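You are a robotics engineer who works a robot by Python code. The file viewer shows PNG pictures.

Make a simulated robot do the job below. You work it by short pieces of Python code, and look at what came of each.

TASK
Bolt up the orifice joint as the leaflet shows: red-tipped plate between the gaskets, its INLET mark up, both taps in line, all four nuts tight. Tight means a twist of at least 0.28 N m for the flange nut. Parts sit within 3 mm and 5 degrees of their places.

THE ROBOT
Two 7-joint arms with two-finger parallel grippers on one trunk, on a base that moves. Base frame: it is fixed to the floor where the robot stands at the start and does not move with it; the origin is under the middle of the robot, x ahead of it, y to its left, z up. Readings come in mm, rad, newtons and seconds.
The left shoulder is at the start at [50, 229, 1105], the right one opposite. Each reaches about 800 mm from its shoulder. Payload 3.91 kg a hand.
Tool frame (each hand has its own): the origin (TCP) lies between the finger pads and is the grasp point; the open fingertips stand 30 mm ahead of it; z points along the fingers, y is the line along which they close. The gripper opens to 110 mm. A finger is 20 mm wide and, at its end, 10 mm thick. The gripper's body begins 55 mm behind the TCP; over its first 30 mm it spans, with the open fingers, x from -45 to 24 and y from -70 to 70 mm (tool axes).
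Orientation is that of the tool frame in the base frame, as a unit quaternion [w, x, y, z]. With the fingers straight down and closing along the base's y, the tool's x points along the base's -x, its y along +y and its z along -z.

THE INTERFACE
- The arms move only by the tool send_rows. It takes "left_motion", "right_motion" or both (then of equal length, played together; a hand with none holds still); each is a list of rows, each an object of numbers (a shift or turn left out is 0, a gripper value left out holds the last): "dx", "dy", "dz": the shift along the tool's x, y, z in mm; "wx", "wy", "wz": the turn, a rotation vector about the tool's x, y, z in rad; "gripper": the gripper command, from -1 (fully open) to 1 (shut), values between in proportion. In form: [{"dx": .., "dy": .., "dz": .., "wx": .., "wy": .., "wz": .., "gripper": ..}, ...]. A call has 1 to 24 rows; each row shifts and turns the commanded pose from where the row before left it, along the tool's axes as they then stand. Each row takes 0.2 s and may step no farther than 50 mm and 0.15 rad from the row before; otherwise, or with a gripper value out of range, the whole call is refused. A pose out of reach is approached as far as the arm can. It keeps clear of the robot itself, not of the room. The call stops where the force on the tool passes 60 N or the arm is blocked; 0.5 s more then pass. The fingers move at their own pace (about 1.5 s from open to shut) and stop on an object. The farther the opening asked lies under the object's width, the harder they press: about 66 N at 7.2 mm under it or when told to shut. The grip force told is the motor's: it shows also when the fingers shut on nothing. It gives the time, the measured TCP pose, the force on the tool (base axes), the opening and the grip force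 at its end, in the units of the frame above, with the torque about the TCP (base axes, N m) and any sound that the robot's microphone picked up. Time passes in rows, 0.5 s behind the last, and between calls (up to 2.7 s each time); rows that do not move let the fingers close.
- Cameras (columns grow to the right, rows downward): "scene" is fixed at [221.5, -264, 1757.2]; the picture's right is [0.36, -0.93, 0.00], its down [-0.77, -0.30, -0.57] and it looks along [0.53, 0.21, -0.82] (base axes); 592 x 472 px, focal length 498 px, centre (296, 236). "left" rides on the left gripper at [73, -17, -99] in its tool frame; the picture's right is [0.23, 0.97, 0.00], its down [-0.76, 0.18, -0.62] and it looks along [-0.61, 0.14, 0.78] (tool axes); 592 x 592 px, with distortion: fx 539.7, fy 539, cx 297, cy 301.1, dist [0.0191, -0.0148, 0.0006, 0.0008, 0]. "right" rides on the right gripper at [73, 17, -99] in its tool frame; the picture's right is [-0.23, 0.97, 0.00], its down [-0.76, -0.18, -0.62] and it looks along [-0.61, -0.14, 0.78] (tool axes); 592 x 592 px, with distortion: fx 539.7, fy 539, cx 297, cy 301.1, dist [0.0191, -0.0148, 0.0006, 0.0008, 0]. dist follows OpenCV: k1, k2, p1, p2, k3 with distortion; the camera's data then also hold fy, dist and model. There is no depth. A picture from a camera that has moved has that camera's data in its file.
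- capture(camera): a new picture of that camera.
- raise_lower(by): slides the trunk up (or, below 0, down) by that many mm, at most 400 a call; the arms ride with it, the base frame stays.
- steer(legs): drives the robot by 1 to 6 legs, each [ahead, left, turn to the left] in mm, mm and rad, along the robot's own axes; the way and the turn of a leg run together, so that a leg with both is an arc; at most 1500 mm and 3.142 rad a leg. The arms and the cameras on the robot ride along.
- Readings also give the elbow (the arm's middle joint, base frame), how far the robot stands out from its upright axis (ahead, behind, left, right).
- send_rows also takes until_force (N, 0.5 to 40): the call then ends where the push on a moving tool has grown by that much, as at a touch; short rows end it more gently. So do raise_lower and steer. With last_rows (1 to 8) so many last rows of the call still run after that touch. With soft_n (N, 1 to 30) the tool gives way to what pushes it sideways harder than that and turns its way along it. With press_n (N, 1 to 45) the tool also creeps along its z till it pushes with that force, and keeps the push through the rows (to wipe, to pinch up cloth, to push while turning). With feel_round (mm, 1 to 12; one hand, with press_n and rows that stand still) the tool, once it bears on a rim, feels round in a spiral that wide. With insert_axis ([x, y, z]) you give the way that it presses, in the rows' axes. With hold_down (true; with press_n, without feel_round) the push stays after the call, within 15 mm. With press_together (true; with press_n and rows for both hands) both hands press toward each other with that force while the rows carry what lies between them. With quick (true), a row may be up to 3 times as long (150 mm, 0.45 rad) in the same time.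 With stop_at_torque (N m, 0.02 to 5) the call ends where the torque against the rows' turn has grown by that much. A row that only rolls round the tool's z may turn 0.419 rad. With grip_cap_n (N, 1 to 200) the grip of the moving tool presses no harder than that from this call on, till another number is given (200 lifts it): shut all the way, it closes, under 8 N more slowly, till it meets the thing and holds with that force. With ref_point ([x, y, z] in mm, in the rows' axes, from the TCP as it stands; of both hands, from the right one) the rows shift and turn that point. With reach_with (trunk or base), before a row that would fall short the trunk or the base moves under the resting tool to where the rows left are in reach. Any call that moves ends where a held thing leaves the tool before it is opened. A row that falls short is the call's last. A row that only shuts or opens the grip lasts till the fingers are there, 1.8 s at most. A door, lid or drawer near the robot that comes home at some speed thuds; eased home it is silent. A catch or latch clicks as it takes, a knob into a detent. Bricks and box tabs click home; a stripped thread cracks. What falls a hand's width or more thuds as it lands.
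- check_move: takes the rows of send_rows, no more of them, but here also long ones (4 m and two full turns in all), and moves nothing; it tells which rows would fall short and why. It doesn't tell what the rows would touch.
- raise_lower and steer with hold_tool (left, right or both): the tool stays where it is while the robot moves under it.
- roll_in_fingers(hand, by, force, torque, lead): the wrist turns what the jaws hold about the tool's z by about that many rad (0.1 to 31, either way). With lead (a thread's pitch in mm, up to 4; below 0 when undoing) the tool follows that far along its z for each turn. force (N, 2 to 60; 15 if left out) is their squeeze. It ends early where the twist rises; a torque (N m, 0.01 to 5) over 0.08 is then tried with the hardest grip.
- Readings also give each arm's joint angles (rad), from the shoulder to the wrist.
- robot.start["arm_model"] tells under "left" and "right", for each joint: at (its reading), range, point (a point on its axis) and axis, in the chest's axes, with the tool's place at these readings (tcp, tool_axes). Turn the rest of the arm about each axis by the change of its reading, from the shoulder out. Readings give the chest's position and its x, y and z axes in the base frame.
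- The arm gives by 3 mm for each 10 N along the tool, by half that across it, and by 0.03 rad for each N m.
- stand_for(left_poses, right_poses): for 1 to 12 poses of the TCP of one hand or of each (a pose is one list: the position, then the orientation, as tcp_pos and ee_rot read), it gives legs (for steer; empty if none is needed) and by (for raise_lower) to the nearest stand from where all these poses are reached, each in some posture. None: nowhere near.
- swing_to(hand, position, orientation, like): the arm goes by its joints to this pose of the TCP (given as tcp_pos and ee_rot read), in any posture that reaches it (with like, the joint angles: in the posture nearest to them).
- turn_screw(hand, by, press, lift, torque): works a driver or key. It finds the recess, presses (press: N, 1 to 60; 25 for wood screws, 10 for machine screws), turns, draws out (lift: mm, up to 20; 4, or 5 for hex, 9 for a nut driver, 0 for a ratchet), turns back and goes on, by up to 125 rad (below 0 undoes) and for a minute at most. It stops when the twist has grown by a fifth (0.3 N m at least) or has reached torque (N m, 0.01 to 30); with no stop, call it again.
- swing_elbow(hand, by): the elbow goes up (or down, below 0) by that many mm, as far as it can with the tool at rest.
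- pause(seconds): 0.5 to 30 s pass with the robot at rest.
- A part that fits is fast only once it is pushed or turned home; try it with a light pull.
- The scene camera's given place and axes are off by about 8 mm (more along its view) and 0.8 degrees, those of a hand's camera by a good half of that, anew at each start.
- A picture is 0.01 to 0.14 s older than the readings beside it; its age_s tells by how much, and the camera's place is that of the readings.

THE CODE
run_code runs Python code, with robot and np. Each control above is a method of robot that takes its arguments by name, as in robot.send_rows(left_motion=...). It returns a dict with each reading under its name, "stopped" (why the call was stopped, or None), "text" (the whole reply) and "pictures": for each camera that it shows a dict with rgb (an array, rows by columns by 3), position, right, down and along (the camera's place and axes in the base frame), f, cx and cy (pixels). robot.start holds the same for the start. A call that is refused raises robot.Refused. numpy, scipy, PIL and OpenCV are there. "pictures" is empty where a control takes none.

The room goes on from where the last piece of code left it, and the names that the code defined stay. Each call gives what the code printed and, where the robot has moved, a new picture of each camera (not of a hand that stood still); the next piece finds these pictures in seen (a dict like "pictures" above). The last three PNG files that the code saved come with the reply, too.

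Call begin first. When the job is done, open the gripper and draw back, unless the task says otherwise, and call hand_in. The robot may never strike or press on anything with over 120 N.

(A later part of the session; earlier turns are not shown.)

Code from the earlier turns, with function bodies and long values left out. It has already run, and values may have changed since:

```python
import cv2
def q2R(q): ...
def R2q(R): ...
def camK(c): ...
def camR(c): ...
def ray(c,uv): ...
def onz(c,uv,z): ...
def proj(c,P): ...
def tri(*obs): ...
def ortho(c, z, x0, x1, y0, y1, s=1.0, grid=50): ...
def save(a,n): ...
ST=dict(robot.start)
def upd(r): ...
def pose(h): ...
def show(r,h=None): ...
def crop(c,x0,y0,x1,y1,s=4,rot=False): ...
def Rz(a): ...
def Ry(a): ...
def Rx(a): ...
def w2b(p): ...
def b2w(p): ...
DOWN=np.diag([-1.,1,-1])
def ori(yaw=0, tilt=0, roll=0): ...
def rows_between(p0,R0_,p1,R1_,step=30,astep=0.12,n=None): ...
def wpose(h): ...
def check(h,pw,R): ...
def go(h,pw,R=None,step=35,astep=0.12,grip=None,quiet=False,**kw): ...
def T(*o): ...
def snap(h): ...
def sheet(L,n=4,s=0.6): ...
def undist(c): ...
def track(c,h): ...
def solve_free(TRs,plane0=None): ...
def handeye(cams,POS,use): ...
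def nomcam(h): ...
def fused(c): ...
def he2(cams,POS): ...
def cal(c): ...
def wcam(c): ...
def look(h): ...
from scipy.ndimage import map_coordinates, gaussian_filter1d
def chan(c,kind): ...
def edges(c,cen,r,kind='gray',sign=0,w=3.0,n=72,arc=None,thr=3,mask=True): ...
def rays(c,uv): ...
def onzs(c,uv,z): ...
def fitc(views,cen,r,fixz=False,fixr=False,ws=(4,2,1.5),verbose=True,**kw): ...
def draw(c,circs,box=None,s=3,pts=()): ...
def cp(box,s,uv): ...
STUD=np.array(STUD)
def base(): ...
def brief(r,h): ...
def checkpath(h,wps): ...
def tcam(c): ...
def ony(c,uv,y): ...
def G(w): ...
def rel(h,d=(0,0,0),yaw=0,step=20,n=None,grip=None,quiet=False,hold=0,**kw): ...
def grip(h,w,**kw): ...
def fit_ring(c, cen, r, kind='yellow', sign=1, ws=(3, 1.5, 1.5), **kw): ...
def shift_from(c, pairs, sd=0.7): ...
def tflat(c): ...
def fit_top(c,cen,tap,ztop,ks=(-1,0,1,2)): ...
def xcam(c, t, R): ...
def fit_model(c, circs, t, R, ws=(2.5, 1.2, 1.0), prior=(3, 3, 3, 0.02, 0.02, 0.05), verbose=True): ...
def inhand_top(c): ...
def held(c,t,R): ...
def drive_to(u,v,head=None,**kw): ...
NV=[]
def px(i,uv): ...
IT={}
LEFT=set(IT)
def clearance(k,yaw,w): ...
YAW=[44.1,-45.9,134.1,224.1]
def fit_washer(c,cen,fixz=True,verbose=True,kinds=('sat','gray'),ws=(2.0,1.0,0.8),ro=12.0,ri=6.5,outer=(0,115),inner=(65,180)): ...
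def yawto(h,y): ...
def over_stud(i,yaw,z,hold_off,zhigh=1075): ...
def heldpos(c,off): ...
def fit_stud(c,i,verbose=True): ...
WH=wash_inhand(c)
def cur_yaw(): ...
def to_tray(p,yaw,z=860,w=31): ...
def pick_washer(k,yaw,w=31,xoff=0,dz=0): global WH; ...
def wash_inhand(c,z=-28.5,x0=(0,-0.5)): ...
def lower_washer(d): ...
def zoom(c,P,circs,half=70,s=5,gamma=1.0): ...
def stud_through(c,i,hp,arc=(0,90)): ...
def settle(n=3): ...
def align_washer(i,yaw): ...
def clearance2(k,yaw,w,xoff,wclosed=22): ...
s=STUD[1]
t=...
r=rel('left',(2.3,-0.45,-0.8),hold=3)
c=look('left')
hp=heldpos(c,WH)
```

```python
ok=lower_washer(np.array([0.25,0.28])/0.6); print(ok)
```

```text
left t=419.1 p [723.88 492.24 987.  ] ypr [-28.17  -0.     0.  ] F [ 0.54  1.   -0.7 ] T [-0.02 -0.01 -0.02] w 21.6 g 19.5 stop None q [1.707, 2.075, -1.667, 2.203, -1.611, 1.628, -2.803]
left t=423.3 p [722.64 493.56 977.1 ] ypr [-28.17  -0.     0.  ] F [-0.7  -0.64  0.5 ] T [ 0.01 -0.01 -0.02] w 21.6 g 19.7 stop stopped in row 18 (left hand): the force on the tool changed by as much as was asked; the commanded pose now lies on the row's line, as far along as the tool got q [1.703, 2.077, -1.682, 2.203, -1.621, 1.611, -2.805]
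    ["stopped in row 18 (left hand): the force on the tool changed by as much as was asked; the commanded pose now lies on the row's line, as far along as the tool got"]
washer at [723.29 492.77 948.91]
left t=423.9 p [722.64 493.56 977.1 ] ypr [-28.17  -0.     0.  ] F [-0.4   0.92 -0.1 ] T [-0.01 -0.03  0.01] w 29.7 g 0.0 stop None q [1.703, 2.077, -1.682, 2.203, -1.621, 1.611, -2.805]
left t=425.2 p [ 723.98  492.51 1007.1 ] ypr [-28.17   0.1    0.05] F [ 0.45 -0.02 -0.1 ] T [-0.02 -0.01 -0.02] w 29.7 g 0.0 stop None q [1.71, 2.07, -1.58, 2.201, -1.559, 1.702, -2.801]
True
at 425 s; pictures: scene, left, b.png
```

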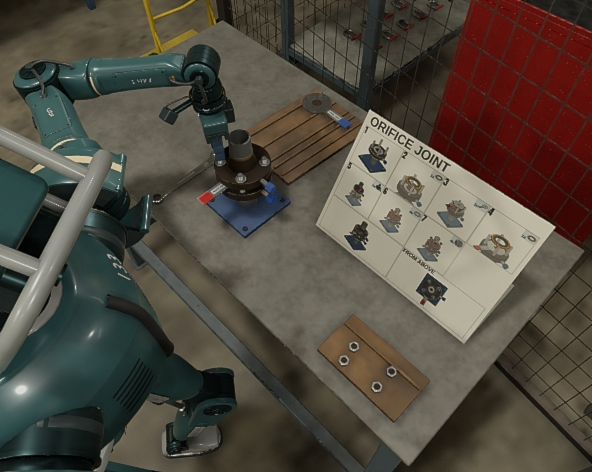

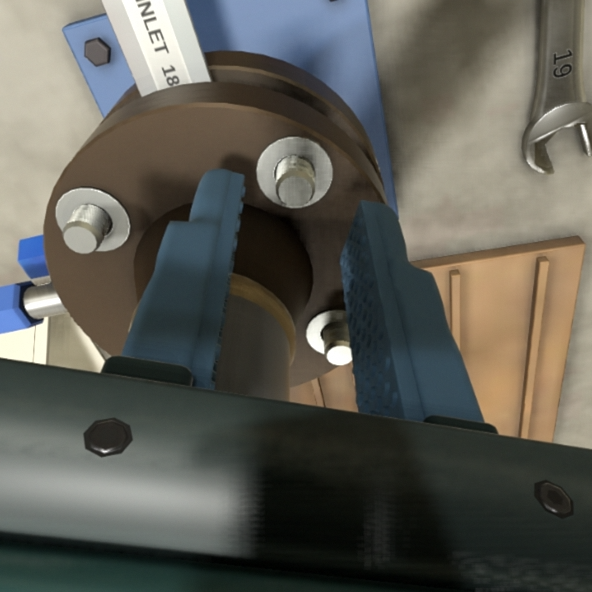

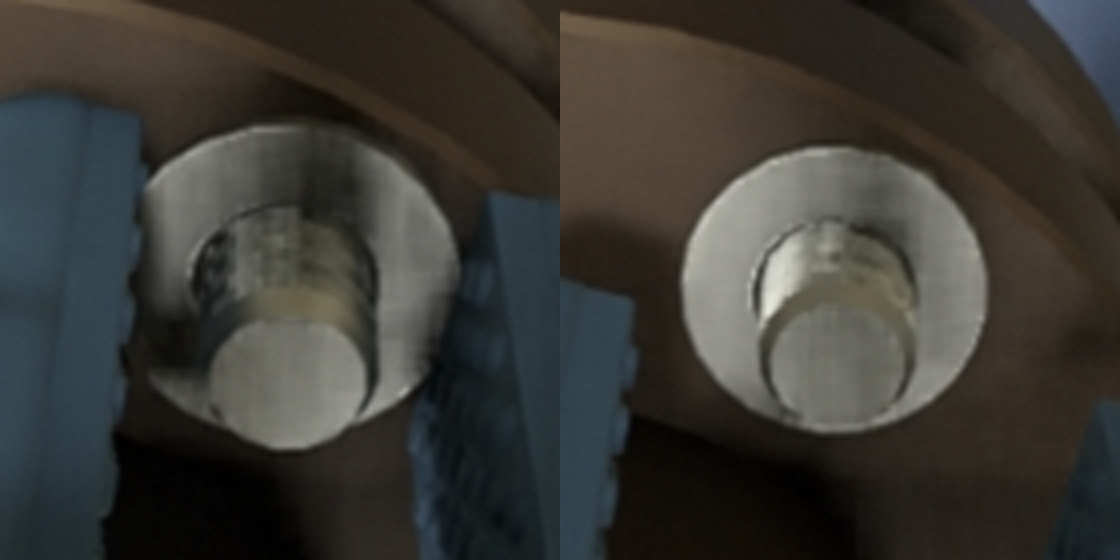

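```python
def onx(c,uv,x):
    o,v=ray(c,uv); return o+v*(x-o[0])/v[0]
tc=tcam(c)
for uv in [(260,178),(215,180),(208,226),(187,226),(175,275),(148,362),(222,372),(132,372)]: print(onx(tc,uv,10))
def hexpts(x,af=19.0):
    a=np.radians(x[3]+30+60*np.arange(7)); R=af/np.sqrt(3)
    return np.c_[x[0]+R*np.cos(a),x[1]+R*np.sin(a),np.full(7,x[2])]
def fit_hex(c,cen,ang=None,af=18.4,span=2.0,skip=None):
    # top face hexagon: centre (x,y) at height z, angle of a flat's normal
    s=10; n=200
    o=ortho(c,cen[2],cen[0]-n/s,cen[0]+n/s,cen[1]-n/s,cen[1]+n/s,s,0).astype(np.float32)
    o=255*(o.clip(0,255)/255)**0.7
    o=cv2.GaussianBlur(o,(0,0),2.0); gr=np.gradient(o,axis=0); gc=np.gradient(o,axis=1)
    def score(y):
        tot=0
        for k in range(6):
            a=np.radians(y[2]+60*k); nx,ny=np.cos(a),np.sin(a); t=np.linspace(-4,4,13)
            if skip is not None and abs(nx*skip[0]+ny*skip[1])>0.9: continue
            X=y[0]+af/2*nx-t*ny; Y=y[1]+af/2*ny+t*nx; rr=n-X*s; cc=n-Y*s
            g=np.array([map_coordinates(gr[...,j],[rr,cc],order=1)*nx+map_coordinates(gc[...,j],[rr,cc],order=1)*ny for j in range(3)])
            tot+=np.sqrt(np.linalg.norm(g,axis=0)).mean()
        return -tot
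    from scipy.optimize import minimize
    cand=[(score([dx,dy,a]),dx,dy,a) for dx in np.arange(-span,span+.1,0.67) for dy in np.arange(-span,span+.1,0.67) for a in (np.arange(0,60,6) if ang is None else [ang-3,ang,ang+3])]
    b=min(cand); m=minimize(score,b[1:],method='Nelder-Mead',options=dict(xatol=0.02,fatol=0.002,initial_simplex=np.array(b[1:])+np.array([[0,0,0],[.3,0,0],[0,.3,0],[0,0,2]])))
    return np.array([cen[0]+m.x[0],cen[1]+m.x[1],cen[2],m.x[2]])
def drawhex(c,x,circs=(),half=60,s=5,gamma=0.7,af=18.4):
    u=proj(c,x[:3])[0]; x0,y0=int(max(0,min(592-2*half,u[0]-half))),int(max(0,min(592-2*half,u[1]-half)))
    a=zoom(c,x[:3],circs,half,s,gamma); uv=(proj(c,hexpts(x,af))-[x0,y0]+0.5)*s-0.5
    cv2.polylines(a,[np.round(uv).astype(np.int32)],False,(0,255,0),1); return a
to_tray([625,-15],0,930,34)
c=look('left'); ims=[]; NUT={}
for k_ in('n1','n2','n3','n4'):
    xs=np.array([fit_hex(v,np.r_[IT[k_][:2],822.6]) for v in (NV[1],NV[2],NV[3])]); print(k_,xs)
    NUT[k_]=np.r_[xs[:,:3].mean(0),np.degrees(np.angle(np.exp(6j*np.radians(xs[:,3])).mean()))/6%60]; ims.append(drawhex(NV[1],xs[0],half=40))
print(NUT); save(np.hstack(ims),'a.png')
```

```text
[ 10.   -11.76  28.69]
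[ 10.   -22.62  22.41]
[ 10.   -21.63   0.93]
[ 10.   -25.85  -0.7 ]
[ 10.   -25.35 -18.14]
[ 10.   -25.51 -40.81]
[ 10.   -14.22 -40.44]
[ 10.   -27.32 -43.3 ]
left t=431.4 p [625.26 -14.1  929.7 ] ypr [-0.12 -0.09 -0.14] F [-0.16 -0.62  0.1 ] T [0.01 0.03 0.03] w 33.4 g 0.0 stop None q [1.353, 0.339, -1.464, 1.559, -1.775, 1.597, -1.239]
n1 [[652.26  23.33 822.6   14.64]
 [652.68  23.22 822.6   15.52]
 [651.75  24.51 822.6   15.19]]
n2 [[616.82  18.68 822.6   51.82]
 [617.45  18.39 822.6   51.94]
 [616.16  19.79 822.6   51.55]]
n3 [[663.99 -61.94 822.6   11.53]
 [664.88 -61.83 822.6   11.95]
 [663.74 -60.78 822.6   11.53]]
n4 [[621.12 -60.27 822.6   53.03]
 [622.17 -60.47 822.6   53.05]
 [620.85 -59.35 822.6   52.8 ]]
{'n1': array([652.23,  23.69, 822.6 ,  15.12]), 'n2': array([616.81,  18.95, 822.6 ,  51.77]), 'n3': array([664.2 , -61.52, 822.6 ,  11.67]), 'n4': array([621.38, -60.03, 822.6 ,  52.96])}
at 431 s; pictures: scene, left, a.png
```

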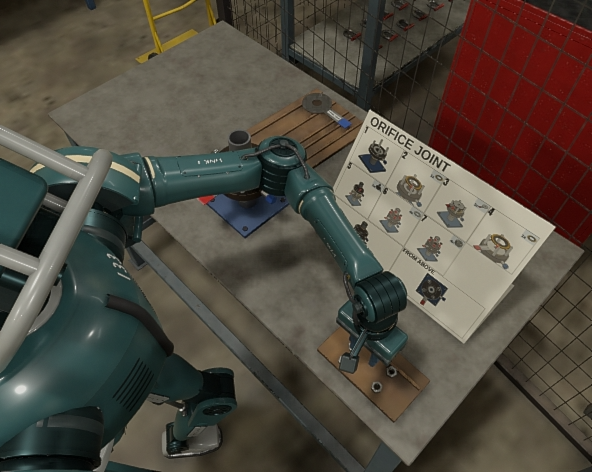

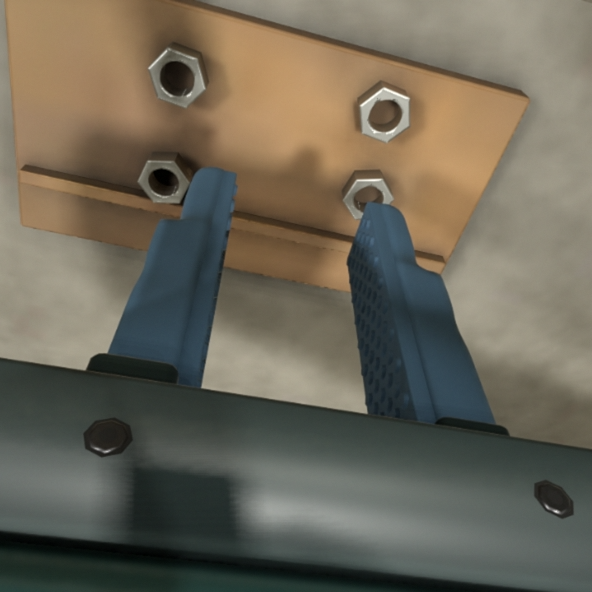

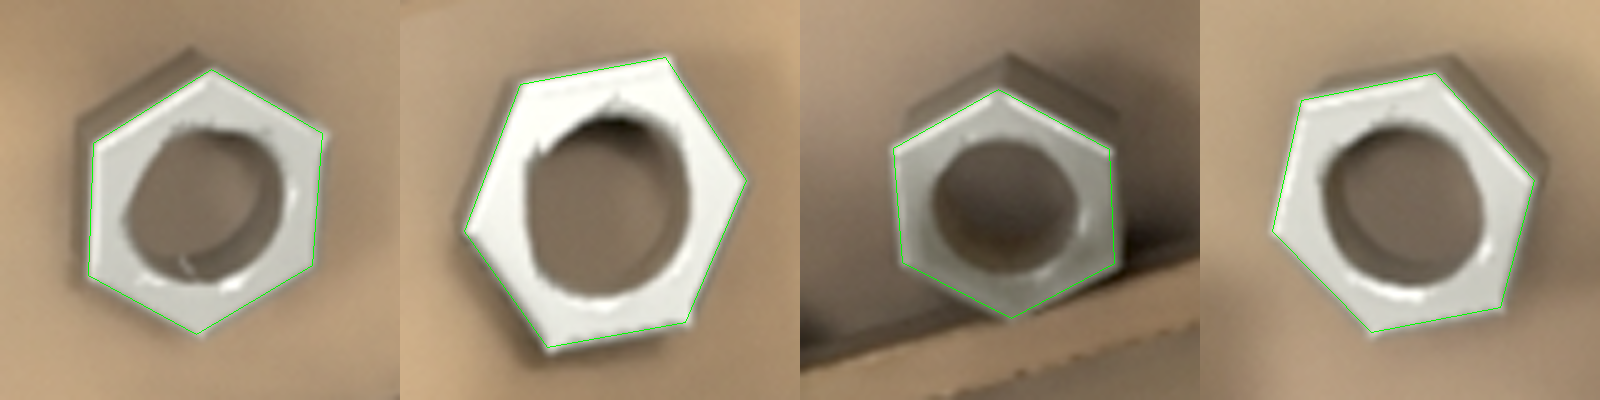

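```python
def elbow_up(z=1190):
    e=b2w(ST['left_elbow'])
    if e[2]<z-15: r=upd(robot.swing_elbow(hand='left',by=float(z+15-e[2]))); print('elbow',e,'->',b2w(ST['left_elbow']),r['stopped'])
def pick_nut(k,yaw,w=29,ztcp=844.0,cap=30):
    global NH
    o=Rz(np.radians(yaw))@np.array([0,-0.35,0]); p=NUT[k][:3]-o
    to_tray(p,yaw,925,w); elbow_up()
    go('left',[p[0],p[1],862],ori(yaw),step=15,quiet=True); settle()
    c=look('left'); x=fit_hex(c,NUT[k][:3],NUT[k][3]); d=x[:3]-o-c['tcp']
    yc=np.degrees(np.arctan2((c['Rt']@DOWN)[1,0],(c['Rt']@DOWN)[0,0])); dy=(x[3]-90-yc+30)%60-30; print('off',d,'dyaw',dy)
    if np.linalg.norm(d[:2])>3 or abs(dy)>5: print('TOO FAR'); return c
    r=rel('left',(d[0],d[1],ztcp-c['tcp'][2]),yaw=dy,step=2.5,hold=1,until_force=2.5)
    c1=look('left')
    if r['stopped']: return c1
    r=grip('left',0,grip_cap_n=cap)
    r=rel('left',(0,0,25),step=4,hold=2)
    c2=look('left'); NH=fit_hex(tflat(c2),np.array([0,-0.35,822.6-c1['tcp'][2]]),30,skip=(0,1)); print('NH',NH)
    save(np.hstack([drawhex(c,x),drawhex(tflat(c1),NH),drawhex(tflat(c2),NH,[np.r_[NH[:3],6.2]])]),'a.png'); LEFT.discard(k)
    return c2
c=pick_nut('n2',21.8)
```

```text
left t=433.7 p [616.63  18.38 925.2 ] ypr [21.94 -0.    0.  ] F [0.4  0.83 0.3 ] T [ 0.   -0.01  0.05] w 28.7 g 0.1 stop None q [1.316, 0.428, -1.45, 1.709, -1.799, 1.616, -0.798]
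elbow [ 711.79  300.93 1105.6 ] -> [ 713.34  288.72 1203.3 ] None
off [ -1.1   -0.58 -40.25] dyaw 0.14594360574893983
left t=439.1 p [615.98  19.62 843.6 ] ypr [22.06  0.11  0.  ] F [ 0.54 -0.97 -0.5 ] T [ 0.04 -0.02  0.01] w 28.7 g 0.1 stop None q [1.511, 0.351, -1.969, 1.616, -1.653, 1.159, -0.766]
left t=440.2 p [616.66  19.05 843.3 ] ypr [21.94  0.11  0.  ] F [ 0.1   0.26 -0.1 ] T [-0.    0.01 -0.02] w 18.5 g 25.1 stop None q [1.51, 0.349, -1.967, 1.616, -1.653, 1.159, -0.764]
left t=442.1 p [615.75  19.63 868.2 ] ypr [21.94  0.11  0.  ] F [-0.34 -0.48 -0.2 ] T [ 0.01  0.02 -0.03] w 18.2 g 25.8 stop None q [1.553, 0.367, -1.941, 1.653, -1.62, 1.199, -0.763]
NH [  0.73  -0.35 -20.87  30.01]
at 442 s; pictures: scene, left, a.png
```

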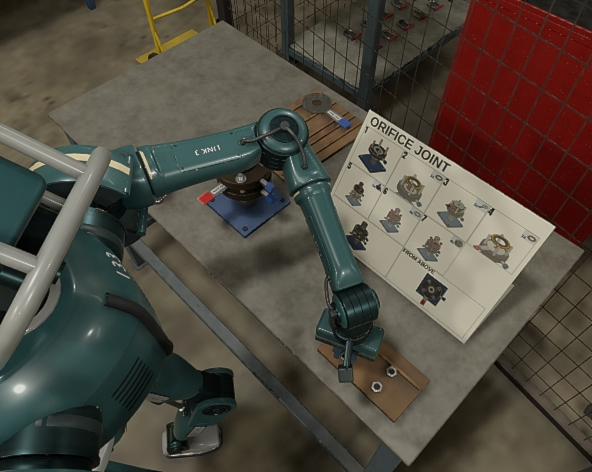

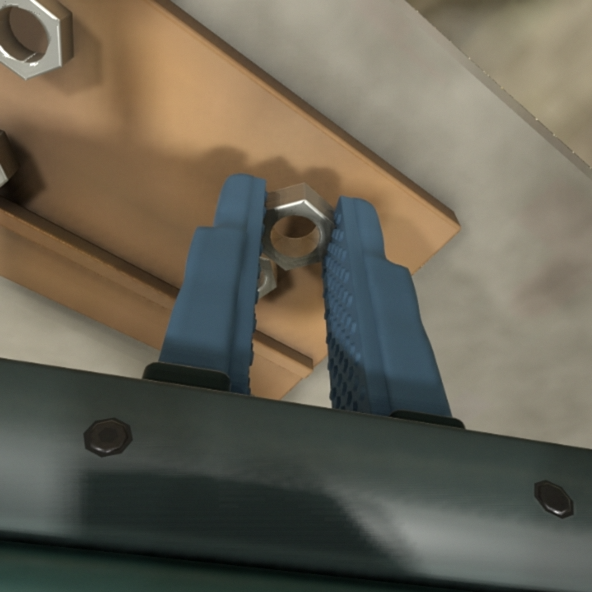

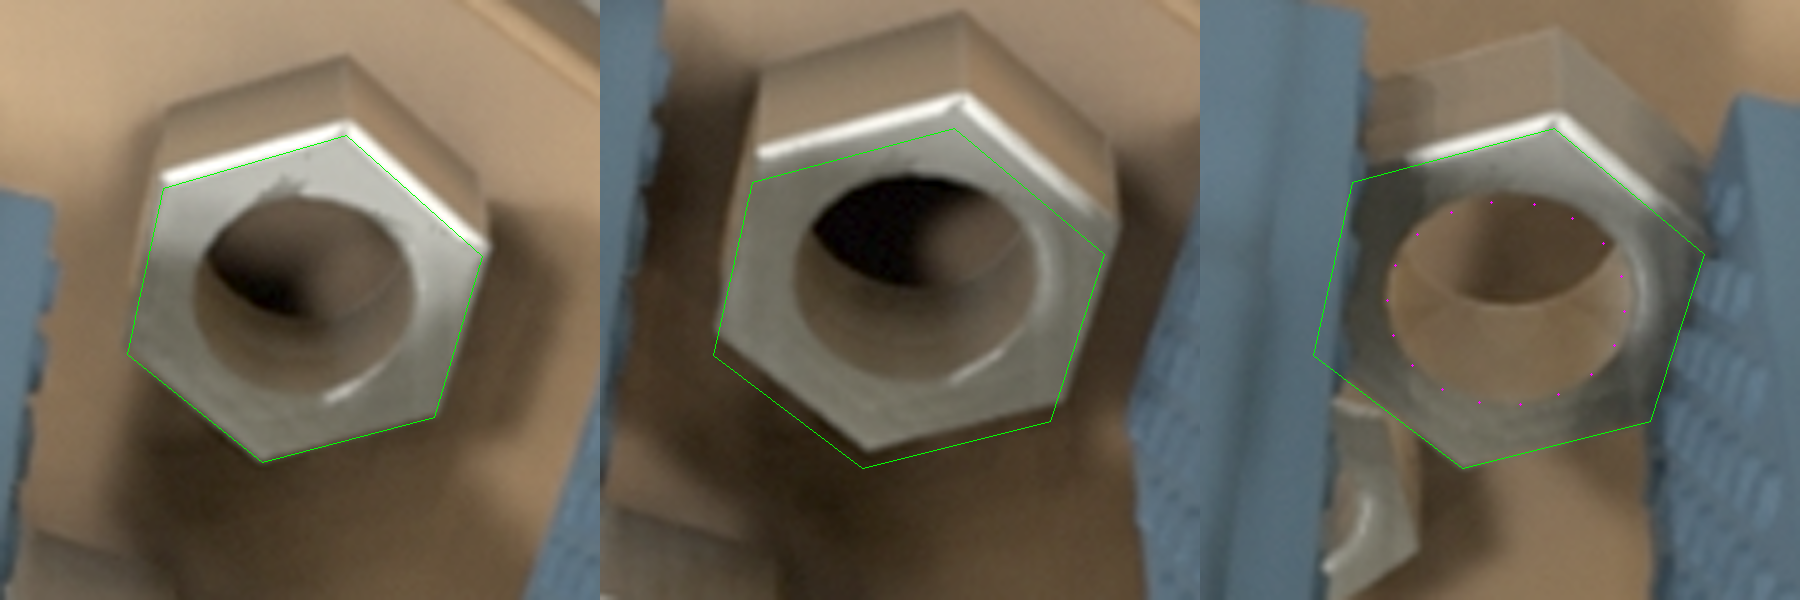

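```python
NB=np.array([0.45,-0.3,-31.8])   # centre of the nut's underside in the flat tool frame
def align_nut(i,yaw):
    r=over_stud(i,yaw,1030,NB); settle()
    c0=look('left'); s=fit_stud(c0,i); hp=heldpos(c0,NB)
    x=fit_hex(tflat(c0),NH[:3],30,skip=(0,1),span=1.0); print('hex in hand',x)
    tgt=s[:2] if s is not None and np.linalg.norm(s[:2]-STUD[i][:2])<1.8 else STUD[i][:2]
    d=(tgt+STUD[i][:2])/2-hp[:2]; print('d',d)
    ims=[zoom(c0,(np.r_[tgt,960]+hp)/2,[np.r_[tgt,960.25,6],np.r_[hp,6.4]],60,5,0.7)]
    rel('left',(d[0],d[1],970-hp[2]),step=5,hold=3,quiet=True)
    hs=[]
    for k in range(4):
        if k: rel('left',(0,0,-2),hold=2,quiet=True)
        c=look('left'); hs.append(heldpos(c,NB)+[0,0,-2*(3-k)])
    hs=np.array(hs); hp=hs.mean(0); print(hs); d=STUD[i][:2]-hp[:2]; print('avg',hp,d)
    h1=heldpos(c,NB)
    ims.append(zoom(c,h1+[0,0,4],[np.r_[h1[:2],h1[2]-(hp[2]-961.25),5],np.r_[h1[:2],h1[2]-(hp[2]-950.4),12],np.r_[h1,6.4]],60,5,0.7))
    save(np.hstack(ims),'a.png'); save(cv2.resize(ims[1],None,fx=1.7,fy=1.7,interpolation=cv2.INTER_CUBIC),'b.png'); return d
d=align_nut(0,YAW[0]+30)
```

```text
left t=448.3 p [ 722.98  422.35 1031.1 ] ypr [73.83  0.11 -0.3 ] F [-0.38 -0.38  0.6 ] T [ 0.01 -0.01  0.04] w 18.2 g 25.3 stop None q [1.977, 1.866, -1.738, 2.25, -1.524, 1.813, -0.754]
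circle [723.43 423.33 960.25   6.  ] n [48] mad 0.24
hex in hand [  0.86  -0.29 -20.87  30.74]
d [-0.76  0.42]
[[721.53 422.6  962.79]
 [722.21 423.47 964.17]
 [721.59 421.62 963.44]
 [721.67 422.62 963.21]]
avg [721.75 422.58 963.4 ] [0.9  0.59]
at 453 s; pictures: scene, left, a.png, b.png
```

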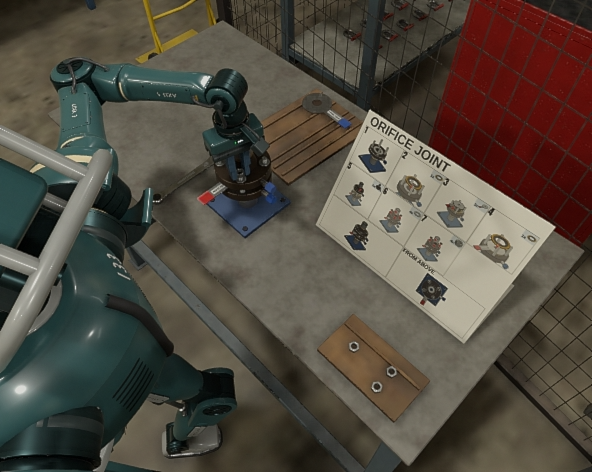

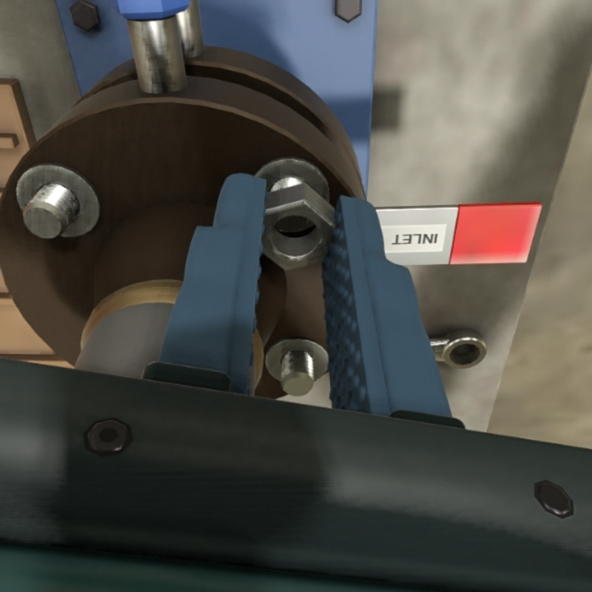

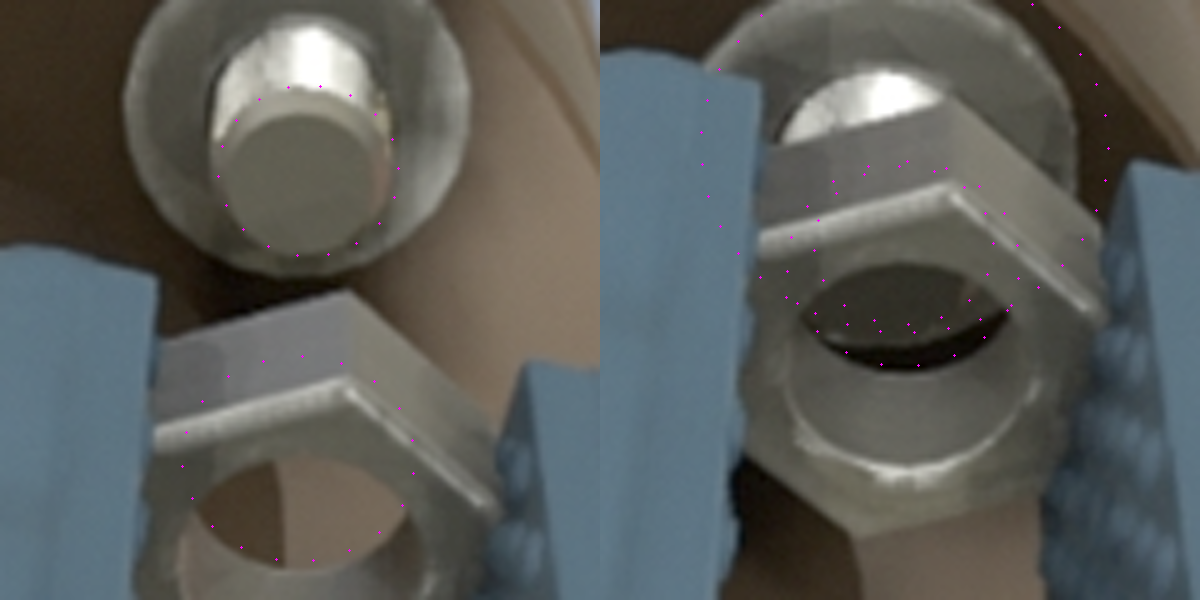

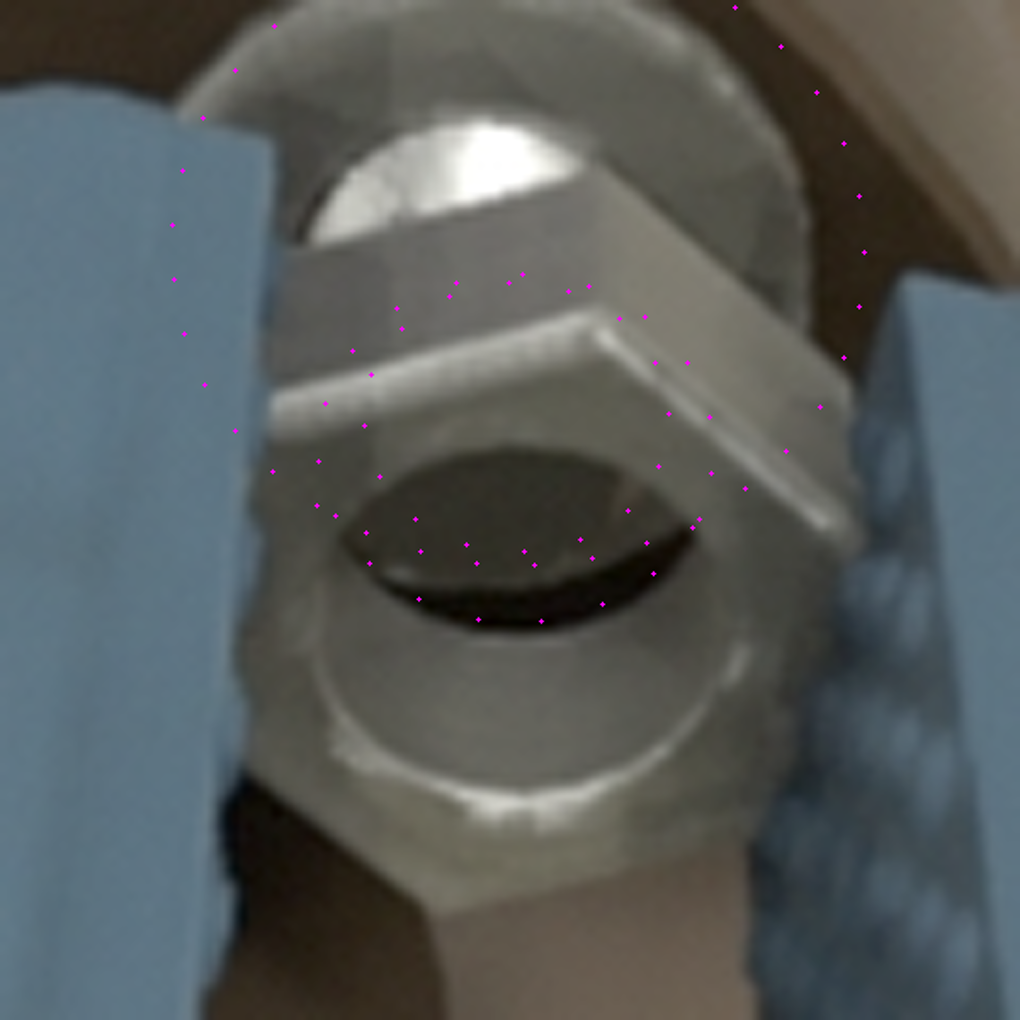

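```python
NB[0]=0.8
def nutview(name='b.png',zb=None):
    c=look('left'); h1=heldpos(c,NB); z=h1[2] if zb is None else zb; print('nut bottom',h1)
    save(zoom(c,h1+[0,0,1],[np.r_[h1[:2],h1[2]-(z-961.25),5],np.r_[h1[:2],h1[2]-(z-950.4),12],np.r_[h1[:2],h1[2]-(z-950.4),6]],65,8,0.7),name); return c
r=rel('left',(1.3,0.6,0),hold=3); c=nutview(zb=963.4)
```

```text
left t=453.9 p [721.7  422.77 996.5 ] ypr [74.09  0.01 -0.26] F [-0.16  0.37  0.7 ] T [ 0.01 -0.01 -0.01] w 18.2 g 25.6 stop None q [1.909, 1.89, -1.81, 2.262, -1.602, 1.696, -0.77]
nut bottom [723.01 423.56 963.57]
at 454 s; pictures: scene, b.png
```

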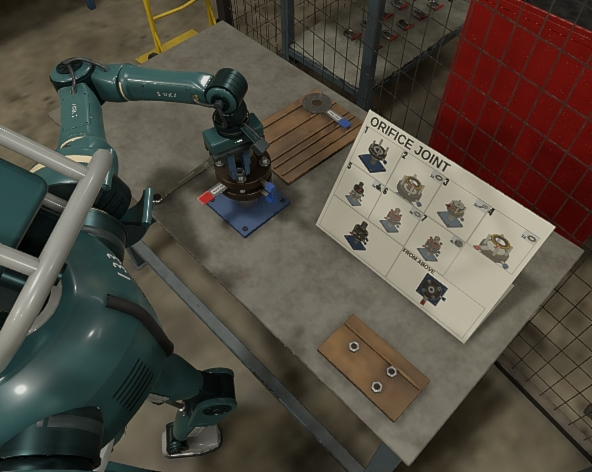

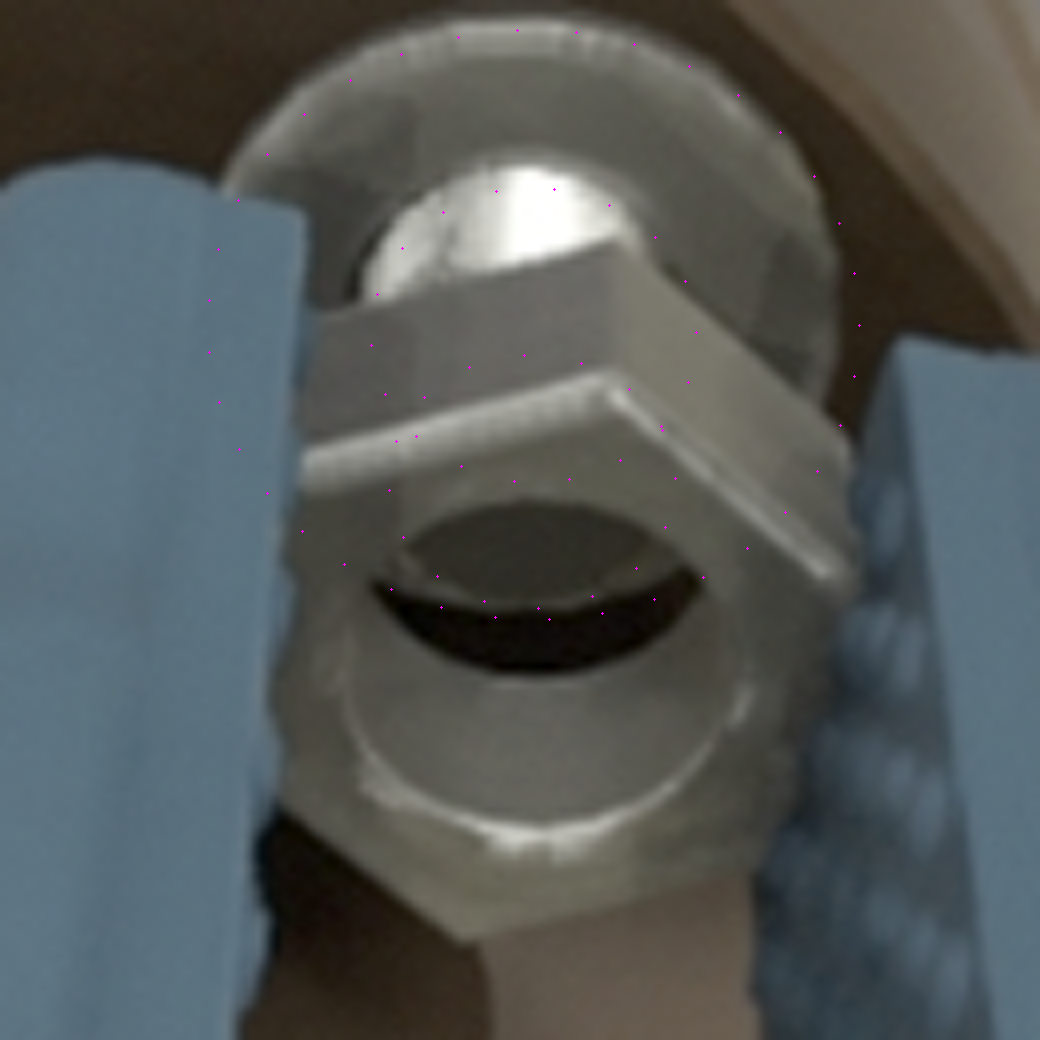

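```python
r=rel('left',(0.25,-0.1,0),hold=1,quiet=True)
r=rel('left',(0,0,-7),step=0.35,until_force=3); c=nutview()
print(r['text'])
```

```text
left t=458.6 p [722.28 421.71 988.7 ] ypr [74.09  0.01 -0.26] F [-0.65  0.48 -0.2 ] T [ 0.02 -0.04 -0.04] w 18.2 g 25.6 stop None q [1.897, 1.888, -1.824, 2.26, -1.614, 1.677, -0.77]
nut bottom [723.48 422.44 956.94]
clock: 458.6
left_tcp_pos: [831.0, 94.7, 988.7]
left_ee_rot: [0.001, -0.425, 0.905, -0.002]
left_wrist_force: [-0.4, 0.7, -0.2]
left_wrist_torque: [0.0, -0.04, -0.04]
left_width: 18.2
left_finger_force: 25.6
left_joint angles: [1.897, 1.888, -1.824, 2.26, -1.614, 1.677, -0.77]
left_elbow: [790.8, 393.1, 1145.8]
right_tcp_pos: [207.6, -246.1, 1190.8]
right_ee_rot: [0.003, 0.528, 0.849, 0.001]
right_wrist_force: [0.6, 0.0, -0.6]
right_wrist_torque: [-0.03, -0.03, -0.01]
right_width: 109.9
right_finger_force: 0.1
right_joint angles: [-0.307, 2.018, 0.915, 2.176, -0.888, 1.74, -2.203]
right_elbow: [-78.9, -182.2, 1317.6]
left joints allow a turn about the tool's z of: [2.094, -3.665]
trunk travel left (down, up): [-399.0, 104.0]
robot x, y, heading: [321.8, 138.1, -1.112]
stands out: [340.0, 295.0, 590.0, 572.0]
chest position: [323.8, 137.9, 1177.5]
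chest axes: [[0.4419, -0.8971, 0.0], [0.8971, 0.4419, 0.0], [0.0, 0.0, 1.0]]
at 459 s; pictures: scene, left, b.png
```

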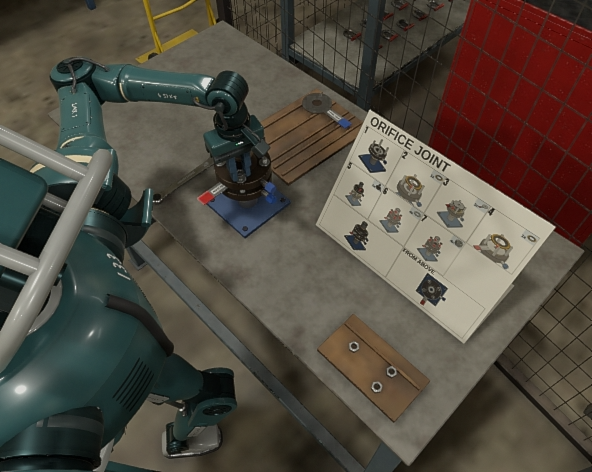

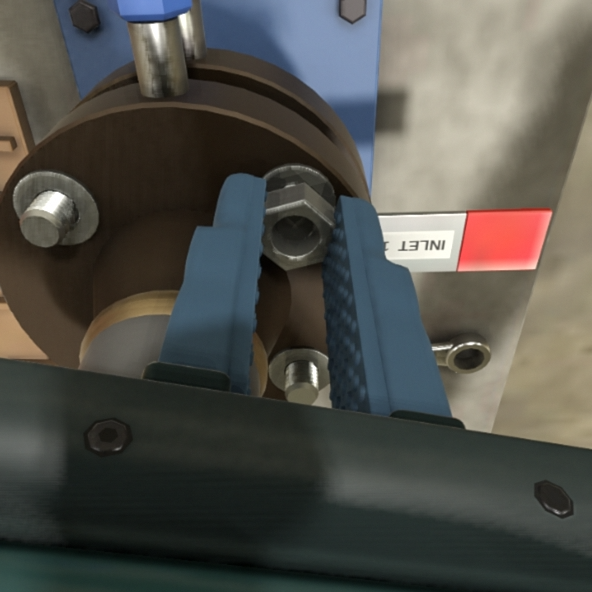

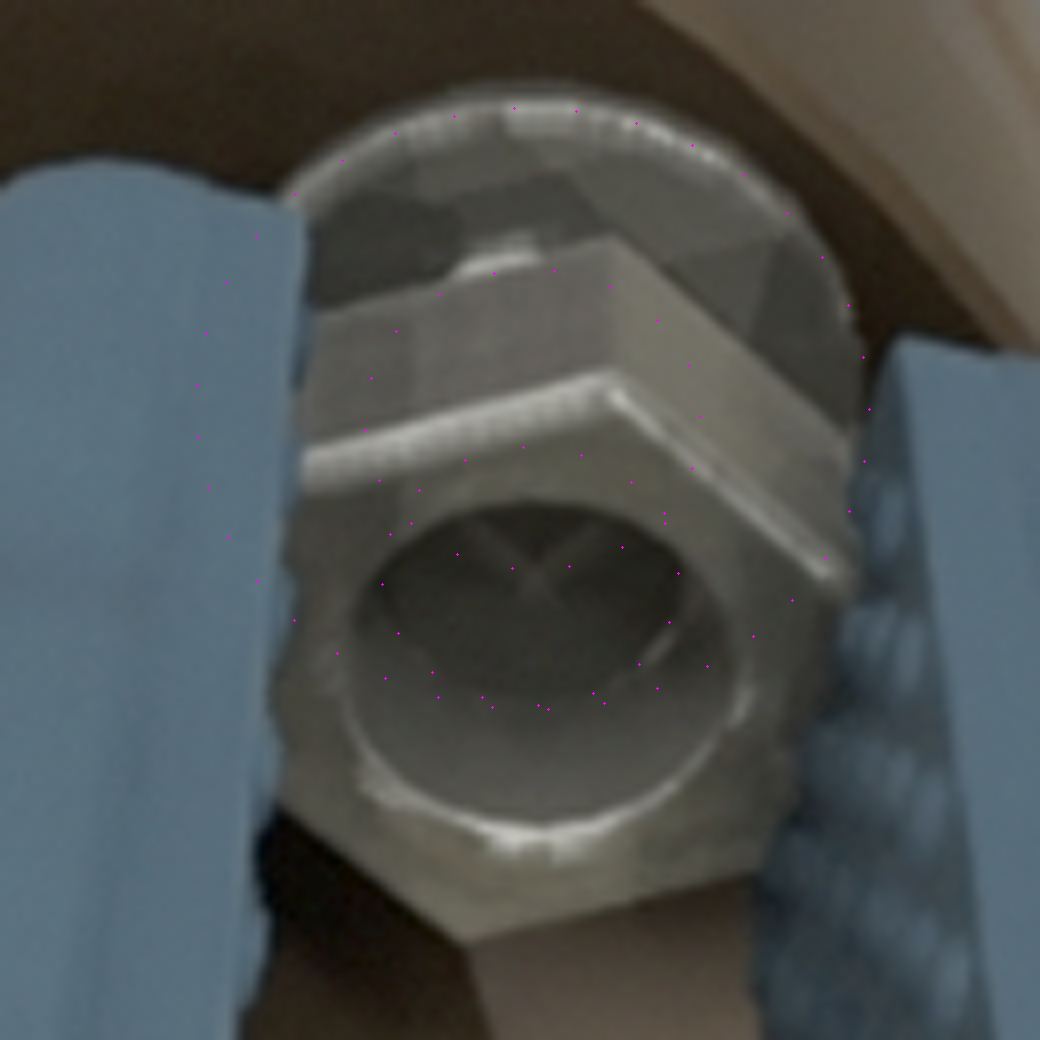

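```python
r=rel('left',(0,0,-6),step=0.3,until_force=3); c=nutview()
print(r['text'])
```

```text
left t=461.9 p [722.12 423.06 985.9 ] ypr [74.09  0.06 -0.15] F [-0.7   0.35 -0.6 ] T [0.02 0.05 0.01] w 18.2 g 25.0 stop stopped in row 14 (left hand): the force on the tool changed by as much as was asked; the commanded pose now lies on the row's line, as far along as the tool got q [1.888, 1.89, -1.829, 2.26, -1.621, 1.665, -0.773]
    ["stopped in row 14 (left hand): the force on the tool changed by as much as was asked; the commanded pose now lies on the row's line, as far along as the tool got"]
nut bottom [723.48 424.02 953.9 ]
clock: 461.9
left_tcp_pos: [831.4, 96.0, 985.9]
left_ee_rot: [0.001, -0.425, 0.905, -0.001]
left_wrist_force: [-0.5, 0.6, -0.6]
left_wrist_torque: [0.04, 0.04, 0.01]
left_width: 18.2
left_finger_force: 25.0
left_joint angles: [1.888, 1.89, -1.829, 2.26, -1.621, 1.665, -0.773]
left_elbow: [790.8, 393.1, 1145.8]
right_tcp_pos: [207.6, -246.1, 1190.8]
right_ee_rot: [0.003, 0.528, 0.849, 0.001]
right_wrist_force: [0.4, 0.9, 0.1]
right_wrist_torque: [-0.01, -0.01, -0.01]
right_width: 109.9
right_finger_force: 0.0
right_joint angles: [-0.307, 2.018, 0.915, 2.176, -0.888, 1.74, -2.203]
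right_elbow: [-78.9, -182.2, 1317.6]
left joints allow a turn about the tool's z of: [2.094, -3.665]
trunk travel left (down, up): [-398.0, 105.0]
robot x, y, heading: [321.8, 138.1, -1.112]
stands out: [340.0, 295.0, 590.0, 572.0]
chest position: [323.8, 137.9, 1177.5]
chest axes: [[0.4418, -0.8971, 0.0001], [0.8971, 0.4418, 0.0], [0.0, 0.0001, 1.0]]
stopped in row 14 (left hand): the force on the tool changed by as much as was asked; the commanded pose now lies on the row's line, as far along as the tool got
at 462 s; pictures: scene, left, b.png
```

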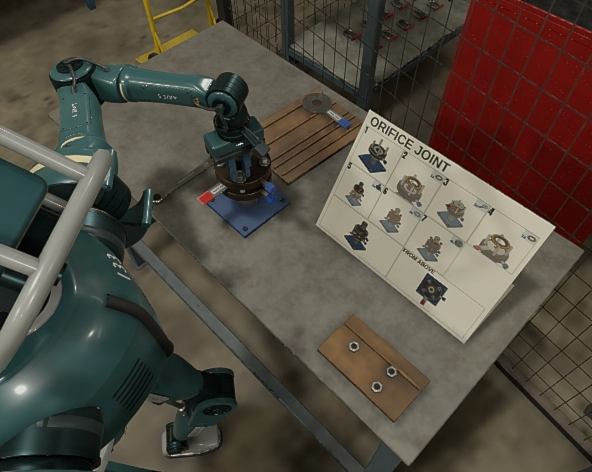

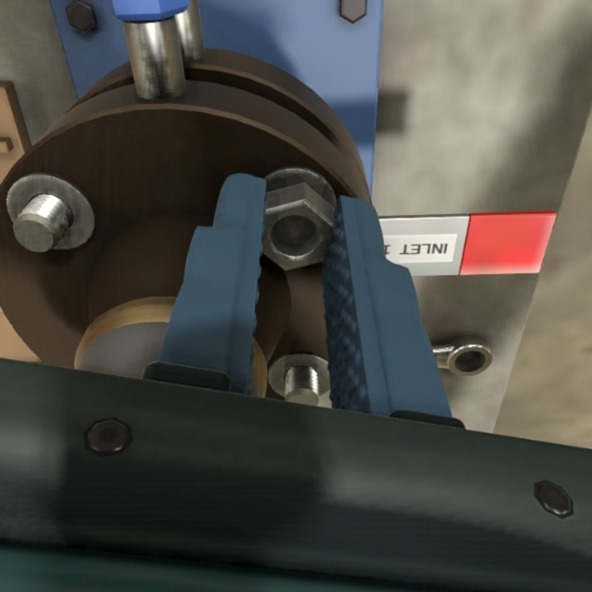

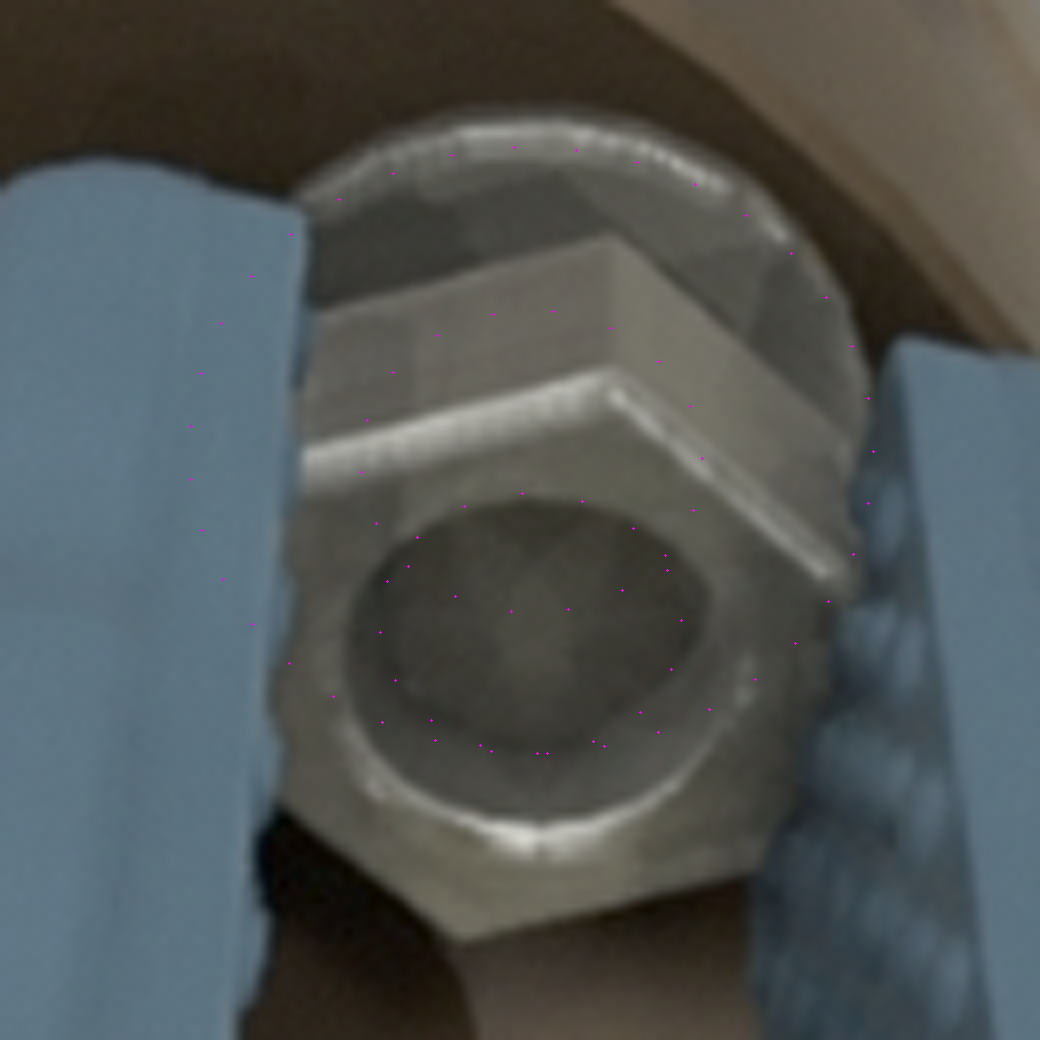

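```python
def turn(deg,ref=None,per=7.5,lead=0,hold=0,quiet=False,**kw):
    # deg>0: clockwise seen from above
    n=int(np.ceil(abs(deg)/per)); rows=[dict(wz=float(np.radians(deg)/n),dz=float(lead*deg/360/n)) for _ in range(n)]+[dict(dx=0)]*hold
    if ref is not None: kw['ref_point']=[float(-ref[0]),float(ref[1]),0.]
    r=upd(robot.send_rows(left_motion=rows,**kw))
    if not quiet or r['stopped']: brief(r,'left')
    return r
r=turn(60,ref=NB,press_n=4,stop_at_torque=0.2,hold=2)
c=nutview()
```

```text
left t=464.1 p [722.17 423.2  985.6 ] ypr [14.14  0.03 -0.34] F [0.94 0.85 4.8 ] T [0.01 0.07 0.01] w 18.2 g 25.3 stop None q [1.792, 1.885, -1.754, 2.257, -1.606, 1.63, -1.819]
nut bottom [722.98 423.03 953.63]
at 464 s; pictures: scene, left, b.png
```

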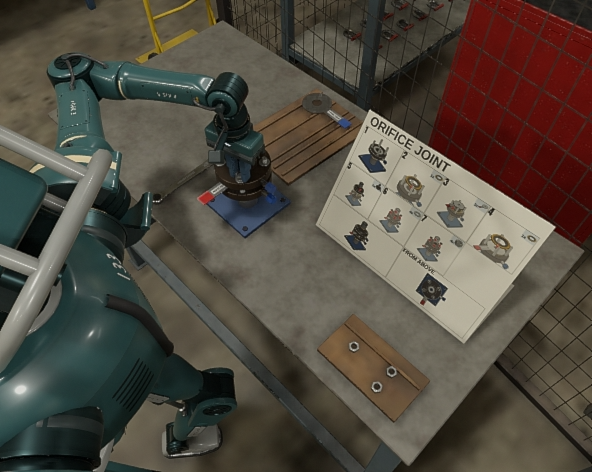

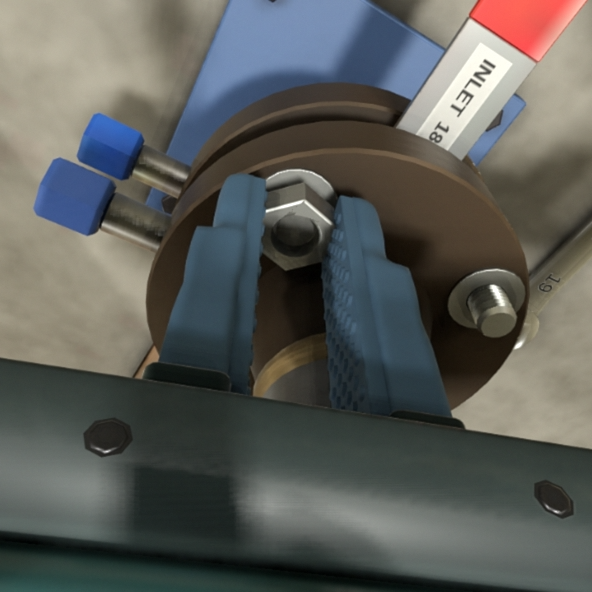

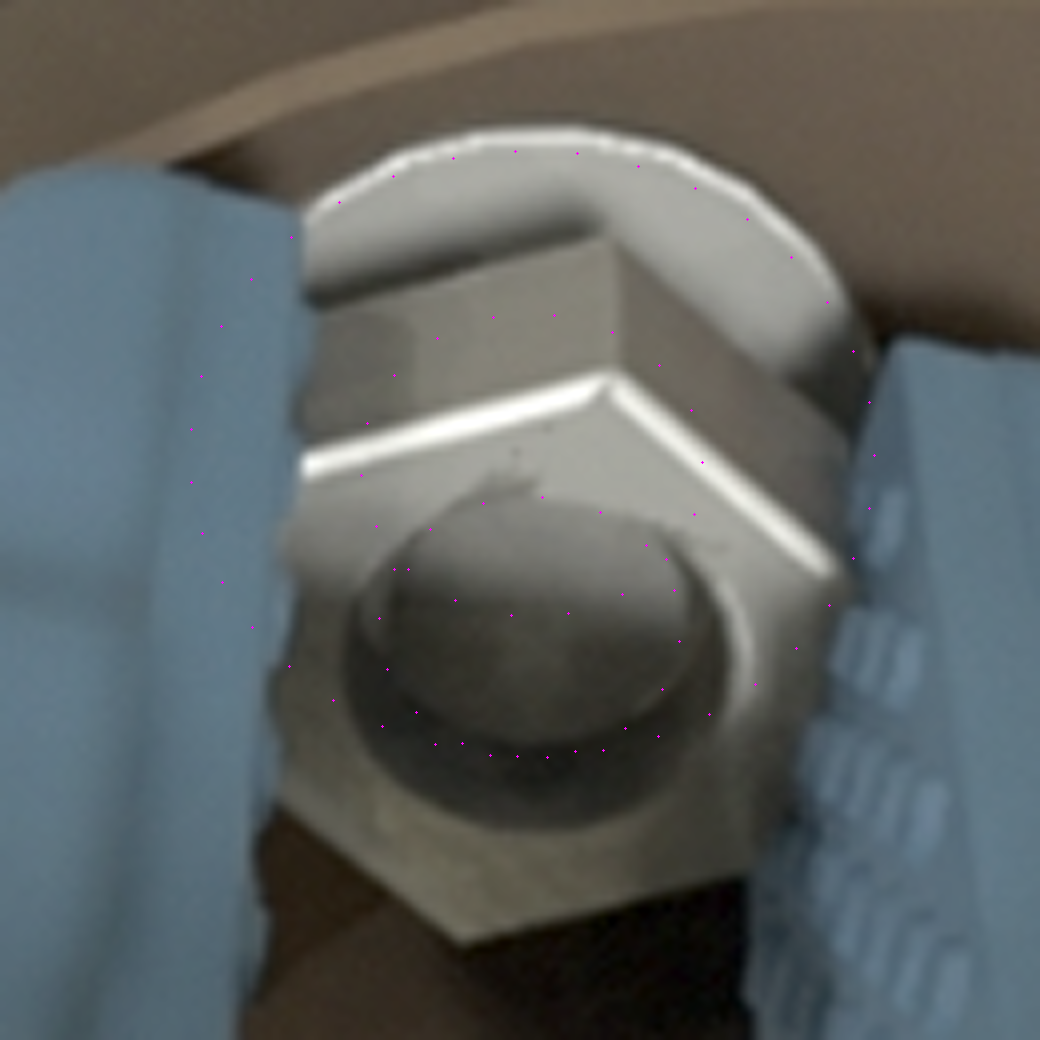

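```python
def meanF():
    r=upd(robot.pause(seconds=0.8)); return b2w(r['left_mean force'])
print(meanF())
for i in range(3):
    r=rel('left',(0,0,0.8),hold=1,quiet=True); print(meanF(),wpose('left')[0])
```

```text
[-0.37  0.95  5.45]
[0.17 0.47 1.78] [722.17 423.2  985.6 ]
[0.21 0.28 0.  ] [722.17 423.2  985.6 ]
[-1.87 -2.31 -3.12] [722.17 423.2  985.6 ]
at 469 s; pictures: scene
```

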